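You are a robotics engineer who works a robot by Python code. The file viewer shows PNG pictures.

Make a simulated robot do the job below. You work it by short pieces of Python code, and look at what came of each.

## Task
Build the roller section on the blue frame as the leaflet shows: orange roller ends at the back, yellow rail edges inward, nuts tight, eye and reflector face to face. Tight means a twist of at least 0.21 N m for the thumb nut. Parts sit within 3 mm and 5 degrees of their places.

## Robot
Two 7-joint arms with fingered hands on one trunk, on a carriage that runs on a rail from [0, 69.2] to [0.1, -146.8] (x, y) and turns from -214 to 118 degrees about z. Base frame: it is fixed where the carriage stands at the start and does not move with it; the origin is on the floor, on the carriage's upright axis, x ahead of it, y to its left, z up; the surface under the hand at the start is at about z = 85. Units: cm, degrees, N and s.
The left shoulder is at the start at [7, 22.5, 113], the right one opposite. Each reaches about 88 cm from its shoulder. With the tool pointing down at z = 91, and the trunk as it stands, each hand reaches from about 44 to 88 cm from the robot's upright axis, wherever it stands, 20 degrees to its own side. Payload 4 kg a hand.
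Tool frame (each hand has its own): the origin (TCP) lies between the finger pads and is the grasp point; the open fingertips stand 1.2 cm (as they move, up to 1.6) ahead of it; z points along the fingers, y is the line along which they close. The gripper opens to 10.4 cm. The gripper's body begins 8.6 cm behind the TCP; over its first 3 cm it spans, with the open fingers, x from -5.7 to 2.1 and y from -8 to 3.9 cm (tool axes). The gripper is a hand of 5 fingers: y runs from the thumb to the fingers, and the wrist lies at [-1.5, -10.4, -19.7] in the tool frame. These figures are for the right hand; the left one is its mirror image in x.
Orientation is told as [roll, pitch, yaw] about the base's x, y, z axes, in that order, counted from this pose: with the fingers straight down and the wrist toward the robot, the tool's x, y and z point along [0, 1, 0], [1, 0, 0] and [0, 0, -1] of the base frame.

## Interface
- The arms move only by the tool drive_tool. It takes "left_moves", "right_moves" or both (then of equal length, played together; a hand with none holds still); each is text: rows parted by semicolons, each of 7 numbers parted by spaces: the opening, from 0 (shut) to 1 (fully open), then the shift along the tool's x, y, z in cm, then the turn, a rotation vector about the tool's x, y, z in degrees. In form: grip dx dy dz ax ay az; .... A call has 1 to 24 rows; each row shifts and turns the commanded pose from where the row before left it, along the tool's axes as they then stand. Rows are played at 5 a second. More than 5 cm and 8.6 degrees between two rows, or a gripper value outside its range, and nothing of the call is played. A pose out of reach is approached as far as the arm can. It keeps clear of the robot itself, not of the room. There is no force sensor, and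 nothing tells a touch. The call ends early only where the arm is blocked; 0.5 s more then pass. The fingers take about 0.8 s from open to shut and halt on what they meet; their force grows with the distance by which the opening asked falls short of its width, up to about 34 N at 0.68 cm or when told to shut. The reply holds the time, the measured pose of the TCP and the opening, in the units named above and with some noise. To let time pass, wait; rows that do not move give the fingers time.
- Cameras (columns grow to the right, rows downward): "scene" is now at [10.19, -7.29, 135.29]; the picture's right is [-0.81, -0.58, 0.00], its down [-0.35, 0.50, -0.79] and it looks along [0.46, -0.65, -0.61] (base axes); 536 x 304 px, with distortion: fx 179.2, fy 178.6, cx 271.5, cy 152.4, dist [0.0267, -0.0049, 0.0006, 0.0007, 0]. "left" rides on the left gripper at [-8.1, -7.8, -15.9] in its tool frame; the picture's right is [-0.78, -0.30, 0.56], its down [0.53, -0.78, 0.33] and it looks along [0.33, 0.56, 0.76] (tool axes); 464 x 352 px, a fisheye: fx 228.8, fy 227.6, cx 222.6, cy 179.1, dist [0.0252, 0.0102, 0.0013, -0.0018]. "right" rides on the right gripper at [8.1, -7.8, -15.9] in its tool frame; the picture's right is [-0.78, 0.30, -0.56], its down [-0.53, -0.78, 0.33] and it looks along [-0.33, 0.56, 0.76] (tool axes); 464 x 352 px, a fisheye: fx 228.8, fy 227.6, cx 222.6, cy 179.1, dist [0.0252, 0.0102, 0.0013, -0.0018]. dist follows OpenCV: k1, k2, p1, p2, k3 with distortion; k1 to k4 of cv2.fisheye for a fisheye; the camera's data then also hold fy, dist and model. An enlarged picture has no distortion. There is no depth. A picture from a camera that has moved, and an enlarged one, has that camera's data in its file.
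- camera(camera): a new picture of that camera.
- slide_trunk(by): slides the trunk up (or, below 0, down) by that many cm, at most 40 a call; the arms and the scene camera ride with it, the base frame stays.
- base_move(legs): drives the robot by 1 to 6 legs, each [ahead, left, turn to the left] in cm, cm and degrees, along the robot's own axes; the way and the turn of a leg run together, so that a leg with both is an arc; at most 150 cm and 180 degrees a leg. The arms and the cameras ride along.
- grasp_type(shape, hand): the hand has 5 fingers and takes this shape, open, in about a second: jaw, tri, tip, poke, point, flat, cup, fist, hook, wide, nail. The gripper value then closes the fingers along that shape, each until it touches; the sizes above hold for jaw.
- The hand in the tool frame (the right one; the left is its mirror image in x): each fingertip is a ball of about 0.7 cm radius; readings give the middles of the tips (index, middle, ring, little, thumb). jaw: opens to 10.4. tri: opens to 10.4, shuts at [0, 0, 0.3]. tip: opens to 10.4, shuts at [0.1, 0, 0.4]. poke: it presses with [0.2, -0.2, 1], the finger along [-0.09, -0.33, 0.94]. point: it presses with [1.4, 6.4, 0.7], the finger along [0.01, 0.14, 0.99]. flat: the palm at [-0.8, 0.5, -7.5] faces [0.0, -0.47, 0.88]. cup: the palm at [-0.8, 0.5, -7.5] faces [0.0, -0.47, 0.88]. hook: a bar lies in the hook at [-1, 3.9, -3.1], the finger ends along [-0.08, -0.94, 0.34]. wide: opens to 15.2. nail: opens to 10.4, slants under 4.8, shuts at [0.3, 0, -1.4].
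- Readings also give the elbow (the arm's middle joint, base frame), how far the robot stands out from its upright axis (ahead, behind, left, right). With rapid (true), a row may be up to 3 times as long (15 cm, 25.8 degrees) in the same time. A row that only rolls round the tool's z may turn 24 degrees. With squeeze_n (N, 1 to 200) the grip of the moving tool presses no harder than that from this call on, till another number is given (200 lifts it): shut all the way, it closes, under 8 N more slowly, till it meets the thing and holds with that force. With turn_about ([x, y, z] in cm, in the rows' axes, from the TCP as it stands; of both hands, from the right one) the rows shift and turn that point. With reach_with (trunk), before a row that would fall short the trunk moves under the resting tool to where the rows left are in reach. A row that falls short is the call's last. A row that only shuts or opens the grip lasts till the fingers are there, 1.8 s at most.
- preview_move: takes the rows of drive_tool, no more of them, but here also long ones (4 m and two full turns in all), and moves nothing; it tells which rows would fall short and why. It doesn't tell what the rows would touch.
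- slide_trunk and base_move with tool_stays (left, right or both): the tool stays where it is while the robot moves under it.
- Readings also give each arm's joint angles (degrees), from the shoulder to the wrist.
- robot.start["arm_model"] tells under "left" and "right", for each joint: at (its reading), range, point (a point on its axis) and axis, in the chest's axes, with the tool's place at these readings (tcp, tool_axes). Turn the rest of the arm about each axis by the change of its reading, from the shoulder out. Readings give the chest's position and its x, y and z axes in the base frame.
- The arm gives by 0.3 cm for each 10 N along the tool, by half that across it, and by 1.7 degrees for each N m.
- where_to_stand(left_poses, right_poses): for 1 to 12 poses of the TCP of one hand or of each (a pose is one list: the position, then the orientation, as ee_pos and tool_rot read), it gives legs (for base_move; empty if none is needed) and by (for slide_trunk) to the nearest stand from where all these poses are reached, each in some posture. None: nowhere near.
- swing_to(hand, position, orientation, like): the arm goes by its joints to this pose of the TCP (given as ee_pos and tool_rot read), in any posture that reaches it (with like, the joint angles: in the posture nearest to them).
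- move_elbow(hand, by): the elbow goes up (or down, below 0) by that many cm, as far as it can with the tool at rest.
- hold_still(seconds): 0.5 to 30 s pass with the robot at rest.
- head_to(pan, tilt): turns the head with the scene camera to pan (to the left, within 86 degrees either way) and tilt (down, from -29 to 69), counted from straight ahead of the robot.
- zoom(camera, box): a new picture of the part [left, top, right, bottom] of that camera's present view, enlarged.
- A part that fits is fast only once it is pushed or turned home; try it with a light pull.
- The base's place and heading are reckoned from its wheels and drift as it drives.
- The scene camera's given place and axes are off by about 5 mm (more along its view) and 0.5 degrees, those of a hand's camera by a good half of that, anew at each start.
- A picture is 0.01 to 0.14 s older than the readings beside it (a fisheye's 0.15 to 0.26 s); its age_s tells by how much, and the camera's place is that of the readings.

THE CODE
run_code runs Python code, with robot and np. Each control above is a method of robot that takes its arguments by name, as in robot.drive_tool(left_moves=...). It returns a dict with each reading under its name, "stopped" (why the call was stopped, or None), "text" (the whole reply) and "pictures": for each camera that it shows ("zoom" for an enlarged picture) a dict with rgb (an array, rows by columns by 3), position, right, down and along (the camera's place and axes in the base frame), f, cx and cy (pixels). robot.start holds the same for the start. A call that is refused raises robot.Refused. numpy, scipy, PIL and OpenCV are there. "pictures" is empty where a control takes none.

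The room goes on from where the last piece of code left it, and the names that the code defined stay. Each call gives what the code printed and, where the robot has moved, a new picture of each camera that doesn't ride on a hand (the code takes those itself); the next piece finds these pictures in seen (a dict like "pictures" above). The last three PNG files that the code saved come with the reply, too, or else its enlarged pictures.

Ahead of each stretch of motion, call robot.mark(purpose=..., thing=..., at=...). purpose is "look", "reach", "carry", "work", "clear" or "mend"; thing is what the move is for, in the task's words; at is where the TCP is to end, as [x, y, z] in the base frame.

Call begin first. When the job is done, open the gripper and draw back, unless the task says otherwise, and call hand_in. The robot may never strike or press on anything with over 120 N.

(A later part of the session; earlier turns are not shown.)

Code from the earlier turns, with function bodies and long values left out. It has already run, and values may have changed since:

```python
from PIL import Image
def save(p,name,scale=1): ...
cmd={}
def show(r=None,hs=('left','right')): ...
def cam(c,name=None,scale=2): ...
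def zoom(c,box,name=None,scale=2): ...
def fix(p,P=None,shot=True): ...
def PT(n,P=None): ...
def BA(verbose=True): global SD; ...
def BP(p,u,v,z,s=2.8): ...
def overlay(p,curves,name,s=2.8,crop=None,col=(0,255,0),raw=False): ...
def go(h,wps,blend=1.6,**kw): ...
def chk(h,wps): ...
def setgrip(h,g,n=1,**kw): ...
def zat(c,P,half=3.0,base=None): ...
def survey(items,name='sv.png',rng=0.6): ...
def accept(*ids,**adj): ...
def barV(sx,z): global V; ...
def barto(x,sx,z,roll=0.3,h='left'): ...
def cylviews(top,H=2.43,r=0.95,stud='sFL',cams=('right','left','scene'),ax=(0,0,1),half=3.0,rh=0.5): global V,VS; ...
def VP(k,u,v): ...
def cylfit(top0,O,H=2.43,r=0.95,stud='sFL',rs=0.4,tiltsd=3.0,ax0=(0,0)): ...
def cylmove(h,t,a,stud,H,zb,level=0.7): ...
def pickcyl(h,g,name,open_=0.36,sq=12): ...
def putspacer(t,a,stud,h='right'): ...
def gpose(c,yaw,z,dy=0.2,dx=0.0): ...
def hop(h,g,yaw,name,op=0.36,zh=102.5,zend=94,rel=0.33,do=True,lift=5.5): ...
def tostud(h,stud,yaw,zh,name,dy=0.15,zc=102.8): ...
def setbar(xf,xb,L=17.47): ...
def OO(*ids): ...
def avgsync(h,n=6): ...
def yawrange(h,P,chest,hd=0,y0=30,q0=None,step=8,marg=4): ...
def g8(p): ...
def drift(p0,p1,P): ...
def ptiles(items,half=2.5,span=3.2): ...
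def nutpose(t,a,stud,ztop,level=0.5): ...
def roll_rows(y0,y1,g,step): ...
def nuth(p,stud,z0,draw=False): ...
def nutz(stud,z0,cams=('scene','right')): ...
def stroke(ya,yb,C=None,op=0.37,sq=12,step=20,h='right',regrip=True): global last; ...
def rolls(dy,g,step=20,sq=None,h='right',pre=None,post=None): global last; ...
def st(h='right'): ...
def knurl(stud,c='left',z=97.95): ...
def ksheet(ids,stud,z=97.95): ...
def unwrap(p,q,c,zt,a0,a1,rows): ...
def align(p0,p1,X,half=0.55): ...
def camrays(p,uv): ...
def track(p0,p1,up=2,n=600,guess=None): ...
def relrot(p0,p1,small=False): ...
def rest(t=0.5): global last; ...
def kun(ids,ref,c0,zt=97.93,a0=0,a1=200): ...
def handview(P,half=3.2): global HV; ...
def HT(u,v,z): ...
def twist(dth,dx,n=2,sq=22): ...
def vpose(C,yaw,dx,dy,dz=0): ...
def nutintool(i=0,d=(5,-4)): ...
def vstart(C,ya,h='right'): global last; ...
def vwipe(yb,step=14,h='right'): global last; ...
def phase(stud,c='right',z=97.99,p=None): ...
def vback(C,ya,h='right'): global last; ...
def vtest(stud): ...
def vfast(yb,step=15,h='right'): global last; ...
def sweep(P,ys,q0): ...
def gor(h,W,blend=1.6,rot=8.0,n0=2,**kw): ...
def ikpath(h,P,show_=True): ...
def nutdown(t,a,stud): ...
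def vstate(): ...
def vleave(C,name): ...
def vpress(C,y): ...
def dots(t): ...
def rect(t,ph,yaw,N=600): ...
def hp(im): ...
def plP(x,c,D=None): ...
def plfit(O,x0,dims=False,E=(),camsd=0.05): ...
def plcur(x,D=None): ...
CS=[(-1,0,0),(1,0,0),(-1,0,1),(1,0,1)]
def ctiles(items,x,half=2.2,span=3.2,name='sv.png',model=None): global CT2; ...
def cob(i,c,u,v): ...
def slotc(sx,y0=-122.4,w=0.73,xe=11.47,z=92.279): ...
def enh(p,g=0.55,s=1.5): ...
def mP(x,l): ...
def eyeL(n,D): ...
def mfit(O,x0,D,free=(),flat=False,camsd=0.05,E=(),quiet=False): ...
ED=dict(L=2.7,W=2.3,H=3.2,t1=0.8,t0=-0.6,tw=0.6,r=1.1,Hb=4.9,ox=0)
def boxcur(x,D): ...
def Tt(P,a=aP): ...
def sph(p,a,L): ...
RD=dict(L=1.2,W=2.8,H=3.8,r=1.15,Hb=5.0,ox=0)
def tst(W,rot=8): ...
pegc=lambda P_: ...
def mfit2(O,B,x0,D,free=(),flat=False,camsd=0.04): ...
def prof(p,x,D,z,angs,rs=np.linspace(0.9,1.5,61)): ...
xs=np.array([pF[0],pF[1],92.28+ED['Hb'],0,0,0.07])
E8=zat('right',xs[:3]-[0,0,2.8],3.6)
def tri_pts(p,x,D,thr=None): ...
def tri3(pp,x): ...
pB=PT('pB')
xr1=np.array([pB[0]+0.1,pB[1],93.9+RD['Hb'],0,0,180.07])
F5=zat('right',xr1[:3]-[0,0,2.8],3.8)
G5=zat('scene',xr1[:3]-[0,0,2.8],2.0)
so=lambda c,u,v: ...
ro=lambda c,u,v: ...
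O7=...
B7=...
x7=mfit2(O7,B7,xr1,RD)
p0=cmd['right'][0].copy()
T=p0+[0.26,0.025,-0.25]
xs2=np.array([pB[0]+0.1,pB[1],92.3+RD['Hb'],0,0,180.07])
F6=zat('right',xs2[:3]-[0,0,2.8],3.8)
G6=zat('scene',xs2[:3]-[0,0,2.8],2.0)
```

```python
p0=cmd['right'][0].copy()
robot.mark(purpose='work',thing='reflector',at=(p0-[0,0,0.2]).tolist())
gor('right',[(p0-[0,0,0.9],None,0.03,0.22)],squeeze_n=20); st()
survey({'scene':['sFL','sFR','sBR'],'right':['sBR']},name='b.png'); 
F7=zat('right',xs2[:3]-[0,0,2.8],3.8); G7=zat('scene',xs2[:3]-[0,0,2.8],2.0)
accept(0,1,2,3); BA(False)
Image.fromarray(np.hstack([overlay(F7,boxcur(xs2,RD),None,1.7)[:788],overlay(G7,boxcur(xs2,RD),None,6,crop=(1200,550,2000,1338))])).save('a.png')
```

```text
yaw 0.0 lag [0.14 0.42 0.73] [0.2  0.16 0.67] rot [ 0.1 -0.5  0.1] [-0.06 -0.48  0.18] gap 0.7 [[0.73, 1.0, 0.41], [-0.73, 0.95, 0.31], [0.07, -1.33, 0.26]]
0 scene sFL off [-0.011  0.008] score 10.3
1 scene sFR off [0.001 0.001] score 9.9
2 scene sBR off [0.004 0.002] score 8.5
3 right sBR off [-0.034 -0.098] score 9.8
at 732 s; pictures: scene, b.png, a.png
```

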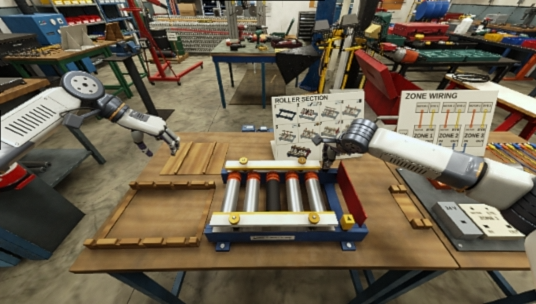

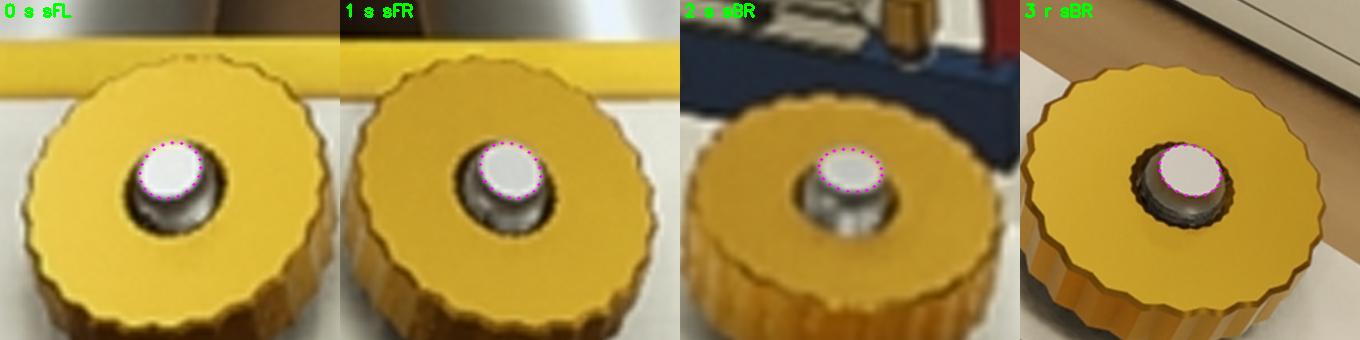

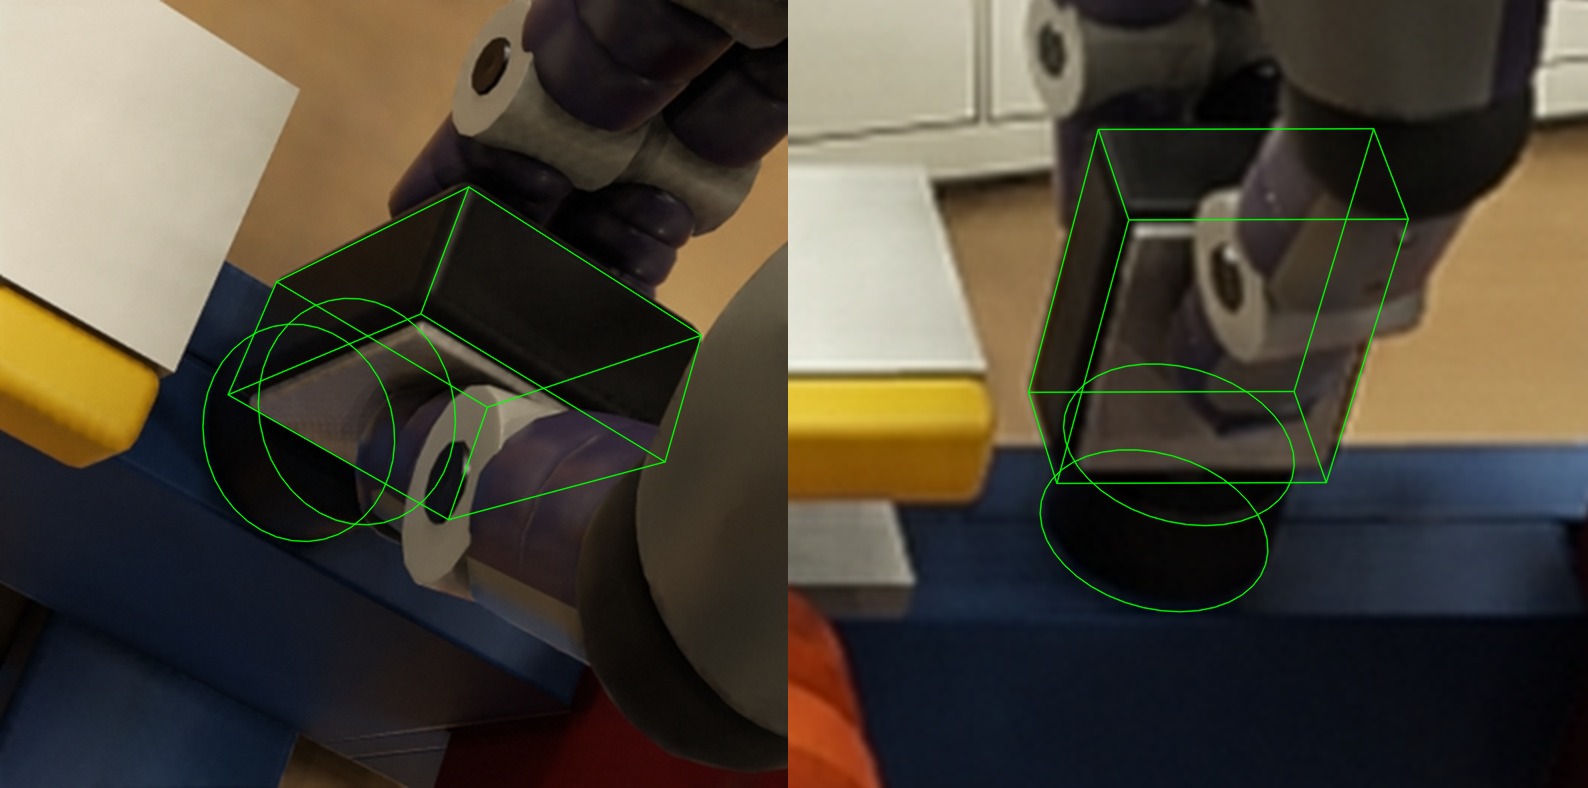

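```python
p0=cmd['right'][0].copy()
Tf=np.array([56.0,-134.0,110.0])
W=[(p0+[0,0,3.8],None,0.26,1.3),(p0+[-0.5,-1.5,8],[0,0,4],0.35,2.6),(Tf,[0,0,30],0.7,3.5)]
print(chk('right',W))
robot.mark(purpose='clear',thing='reflector',at=Tf.tolist())
go('right',[(p0+[0,0,0.8],None,0.03,0.45)])
setgrip('right',0.24)
gor('right',W); show(hs=['right'])
survey({'scene':['sFL','sFR','sBR','sBL'],'right':['sBR']},name='b.png'); 
r_=cam('right','r.png'); s_=zoom('scene',[190,140,380,262]); save(s_,'s.png',2.6)
```

```text
every row is in reach
right fingertips at the last pose, as now bent (base frame): [[56.7, -132.6, 109.5], [57.4, -133.9, 109.5], [57.1, -136.2, 116.5], [57.6, -137.3, 116.9], [55.1, -134.3, 109.6]]
right [56.33, -133.89, 109.91] [0.2, 0.2, 30.2] gap 7.17 J [85.0, 72.0, -70.0, 96.0, 95.0, -69.0, -8.0] elb [19.0, -151.0, 121.0]
t 737.0 base [-0.12, -96.33, -0.7] chest [0.11, -95.93, 121.64]
0 scene sFL off [-0.01   0.003] score 10.4
1 scene sFR off [-0.004  0.004] score 10.0
2 scene sBR off [0.023 0.003] score 8.4
3 scene sBL off [-0.003  0.016] score 8.5
4 right sBR off [-0.142 -0.09 ] score 8.4
at 737 s; pictures: scene, b.png, r.png, s.png
```

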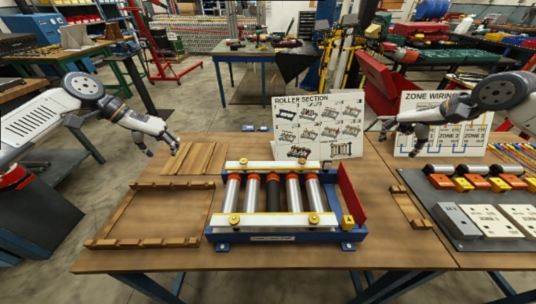

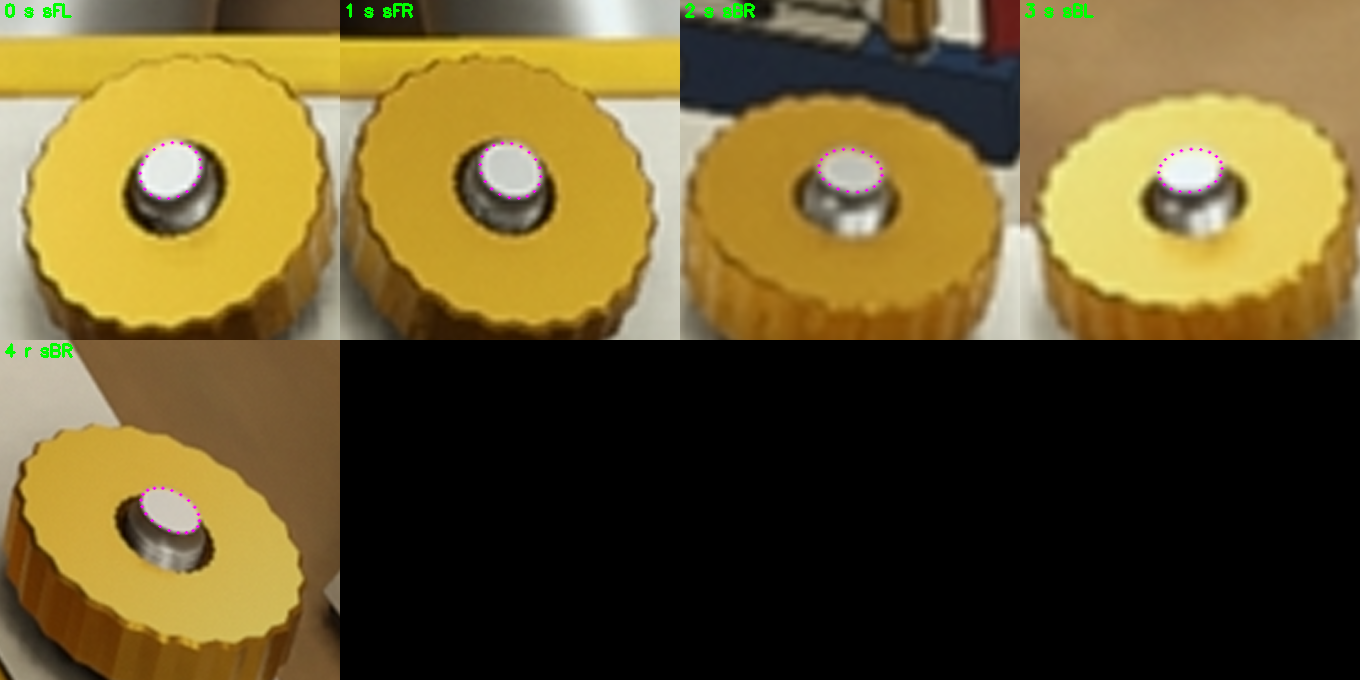

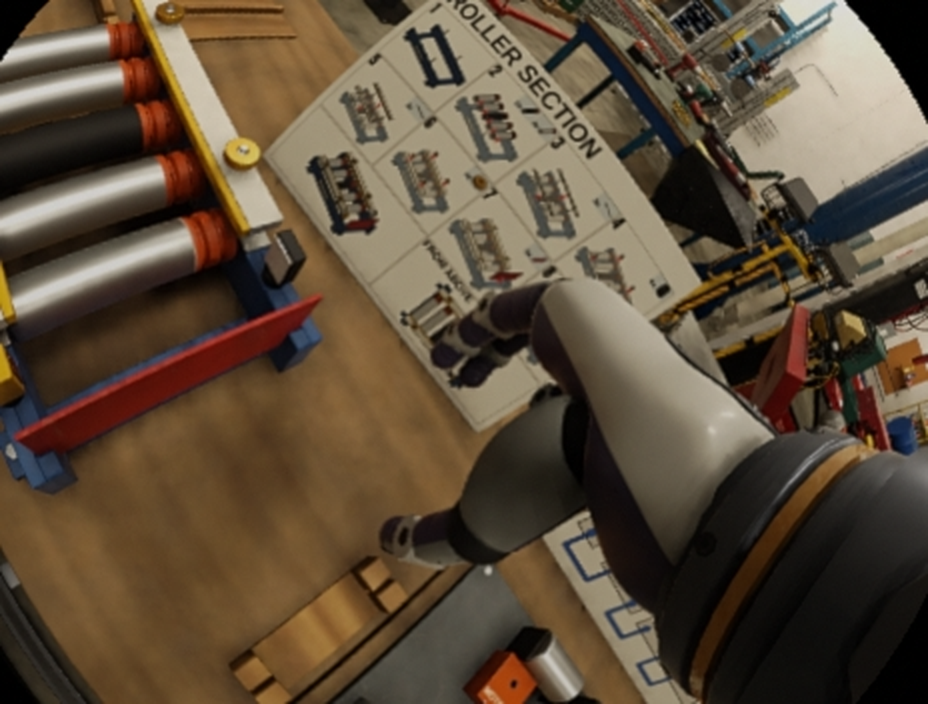

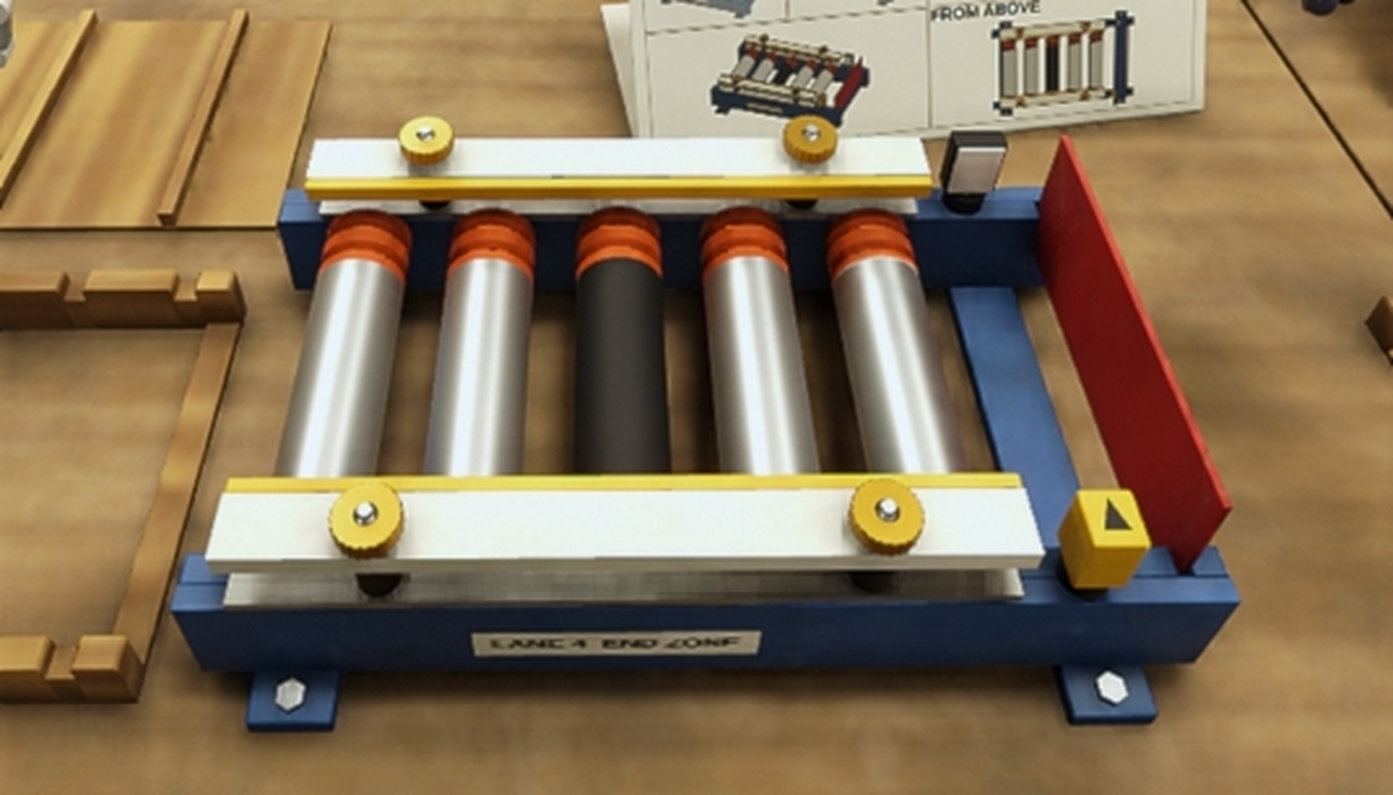

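```python
accept(0,1,2,3,4); BA(False)
xpl=np.array([51.09,-122.38,89.45+8.4,0,0,0.07])
ctiles({'scene':CS[:2],'right':CS[:2]},xpl)
F8=zat('right',xs2[:3]-[0,0,2.3],3.6); G8=zat('scene',xs2[:3]-[0,0,2.5],2.0); S11=zat('scene',xs[:3]-[0,0,2.5],2.0)
Image.fromarray(np.hstack([enh(F8,0.6,1.7)[:788],enh(G8,0.6,6)[550:1338,1200:2000]])).save('a.png')
Image.fromarray(np.hstack([overlay(F8,boxcur(xs2,RD),None,1.2),overlay(G8,boxcur(xs2,RD),None,4,crop=(800,330,1300,886)),overlay(S11,boxcur(xs,ED),None,4,crop=(850,330,1350,886))])).save('b.png')
V,_=tri_pts(S11,xs,ED); Vw=np.array([BP(S11,u,v,97.38,1) for u,v in V]); d=Vw[0]-(Vw[1]+Vw[2])/2; b_=Vw[1]-Vw[2]
print('eye',Vw.mean(0),'yaw',np.degrees(np.arctan2(d[1],d[0])),np.degrees(np.arctan2(b_[1],b_[0]))-90)
for s_ in ('sFL','sFR','sBR','sBL'):
    try: print(s_,phase(s_,'scene'))
    except Exception as ex: print(s_,ex)
```

```text
eye [  39.612 -117.68    97.38 ] yaw -0.43737877613437787 -0.3380966457880419
sFL (np.float64(8.032060960790108), array([[[233, 239, 237],
        [231, 238, 235],
        [230, 236, 233],
        ...,
        [ 86,  62,  37],
        [ 85,  62,  37],
        [ 85,  62,  37]],

       [[233, 239, 236],
        [231, 237, 234],
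        [230, 236, 232],
        ...,
        [ 86,  63,  38],
        [ 86,  62,  37],
        [ 85,  62,  37]],

       [[232, 239, 236],
        [231, 237, 234],
        [229, 235, 232],
        ...,
        [ 86,  63,  38],
        [ 86,  63,  38],
        [ 86,  63,  38]],

       ...,

       [[ 87,  80,  62],
        [ 86,  80,  62],
        [ 86,  79,  61],
        ...,
        [ 92,  86,  65],
        [ 92,  86,  65],
        [ 92,  86,  65]],

       [[ 86,  80,  62],
        [ 86,  80,  62],
        [ 86,  80,  62],
        ...,
        [ 92,  85,  65],
        [ 92,  85,  65],
        [ 92,  85,  65]],

       [[ 86,  80,  62],
        [ 86,  80,  62],
        [ 86,  80,  62],
        ...,
        [ 91,  85,  64],
        [ 92,  85,  65],
        [ 92,  85,  65]]], shape=(450, 450, 3), dtype=uint8))
sFR (np.float64(14.960133458709697), array([[[ 20,  13,   7],
        [ 19,  12,   6],
        [ 19,  12,   6],
        ...,
        [211, 215, 208],
        [210, 214, 207],
        [209, 213, 206]],

       [[ 20,  13,   6],
        [ 19,  12,   6],
        [ 19,  12,   6],
        ...,
        [211, 215, 208],
        [210, 214, 207],
        [209, 213, 206]],

       [[ 19,  13,   6],
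        [ 19,  12,   6],
        [ 19,  12,   6],
        ...,
        [212, 216, 209],
        [211, 215, 208],
        [210, 214, 206]],

       ...,

       [[100,  94,  74],
        [100,  94,  74],
        [100,  94,  74],
        ...,
        [108, 102,  82],
        [108, 102,  82],
        [108, 102,  82]],

       [[100,  94,  74],
        [100,  94,  74],
        [100,  94,  74],
        ...,
        [108, 102,  82],
        [108, 102,  82],
        [108, 102,  82]],

       [[100,  94,  74],
        [100,  94,  74],
        [100,  94,  74],
        ...,
        [107, 101,  82],
        [107, 101,  82],
        [108, 102,  82]]], shape=(450, 450, 3), dtype=uint8))
sBR (np.float64(2.0071278857732255), array([[[144, 136, 116],
        [143, 135, 115],
        [140, 133, 113],
        ...,
        [ 90,  33,  34],
        [ 88,  33,  34],
        [ 86,  33,  35]],

       [[148, 140, 120],
        [147, 139, 119],
        [145, 137, 117],
        ...,
        [ 88,  33,  35],
        [ 86,  33,  35],
        [ 84,  33,  36]],

       [[150, 141, 121],
        [149, 141, 120],
        [148, 139, 119],
        ...,
        [ 86,  33,  36],
        [ 84,  33,  36],
        [ 82,  33,  37]],

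       ...,

       [[234, 235, 223],
        [233, 235, 223],
        [233, 235, 223],
        ...,
        [226, 227, 212],
        [226, 227, 212],
        [226, 227, 212]],

       [[233, 235, 223],
        [233, 235, 223],
        [233, 235, 223],
        ...,
        [226, 227, 212],
        [226, 227, 212],
        [226, 227, 212]],

       [[233, 235, 223],
        [233, 235, 223],
        [233, 235, 223],
        ...,
        [226, 227, 212],
        [226, 227, 212],
        [226, 227, 212]]], shape=(450, 450, 3), dtype=uint8))
sBL (np.float64(1.0365237199146078), array([[[169, 135,  89],
        [169, 135,  89],
        [169, 135,  90],
        ...,
        [170, 136,  89],
        [169, 136,  89],
        [169, 136,  89]],

       [[169, 135,  89],
        [169, 135,  89],
        [169, 135,  89],
        ...,
        [170, 136,  88],
        [170, 136,  88],
        [170, 136,  89]],

       [[168, 135,  89],
        [169, 135,  89],
        [169, 135,  89],
        ...,
        [170, 136,  88],
        [170, 136,  88],
        [170, 136,  88]],

       ...,

       [[235, 234, 221],
        [235, 234, 221],
        [235, 234, 221],
        ...,
        [223, 224, 208],
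        [223, 225, 209],
        [224, 226, 210]],

       [[235, 235, 221],
        [235, 234, 221],
        [235, 234, 221],
        ...,
        [223, 224, 209],
        [224, 225, 210],
        [224, 226, 211]],

       [[235, 235, 221],
        [235, 234, 221],
        [234, 234, 221],
        ...,
        [223, 225, 209],
        [224, 226, 210],
        [225, 227, 211]]], shape=(450, 450, 3), dtype=uint8))
at 737 s; pictures: sv.png, a.png, b.png
```

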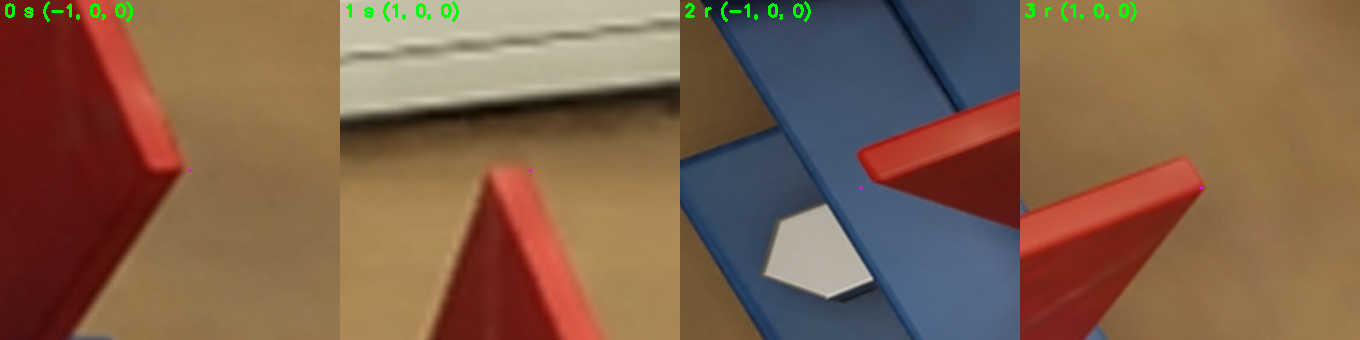

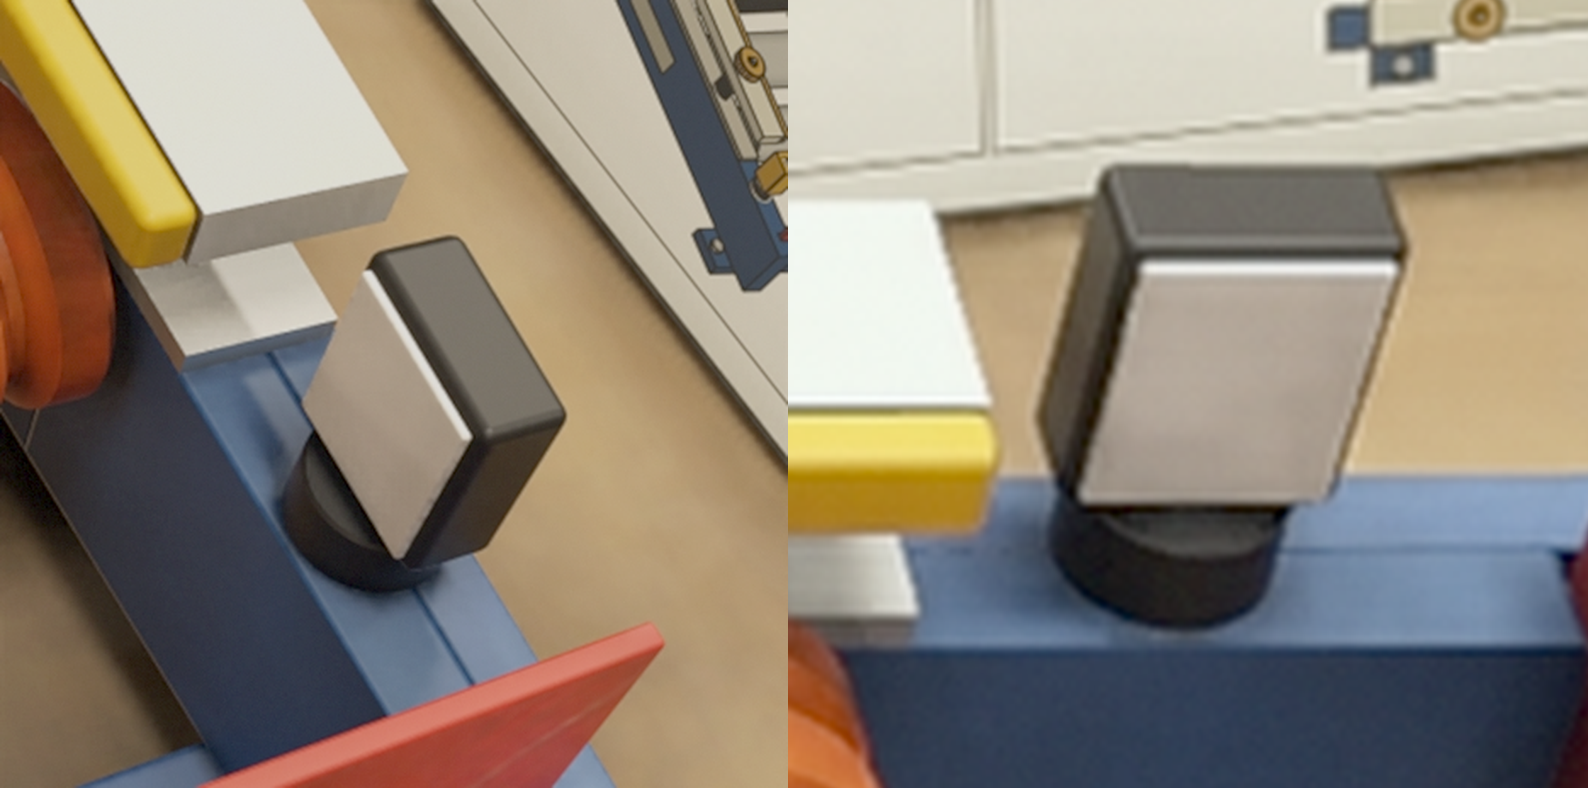

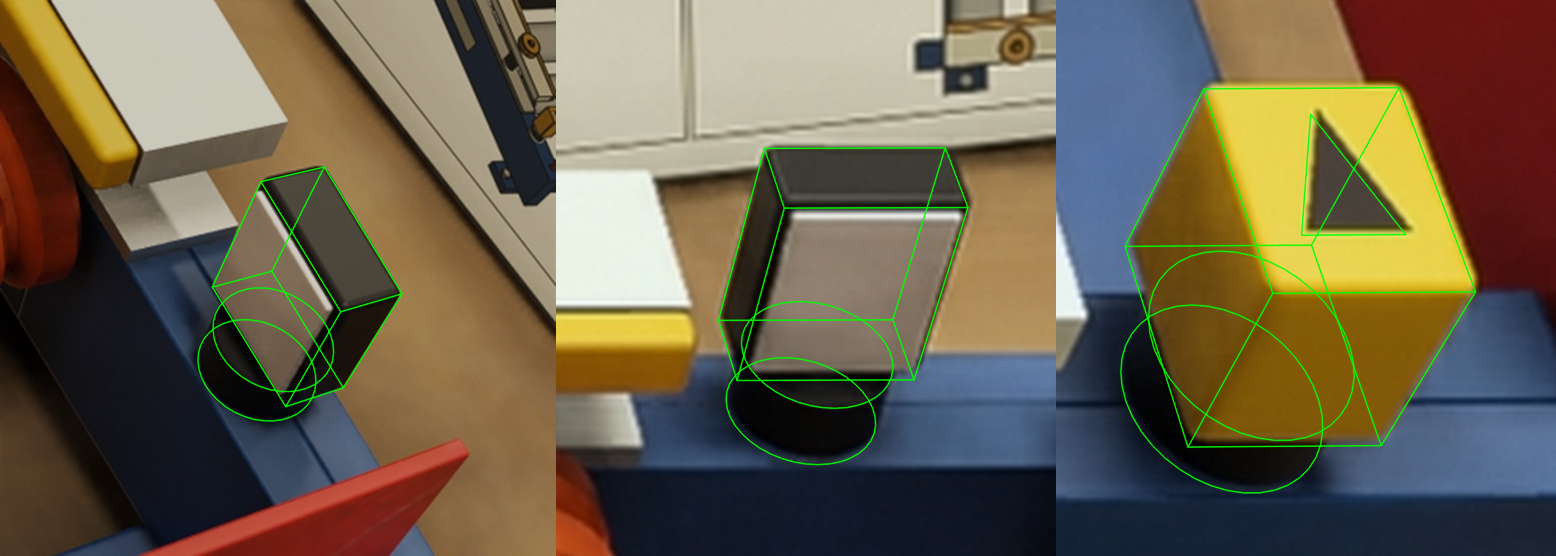

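Request:
hand_in()

```text
Handed in.
```

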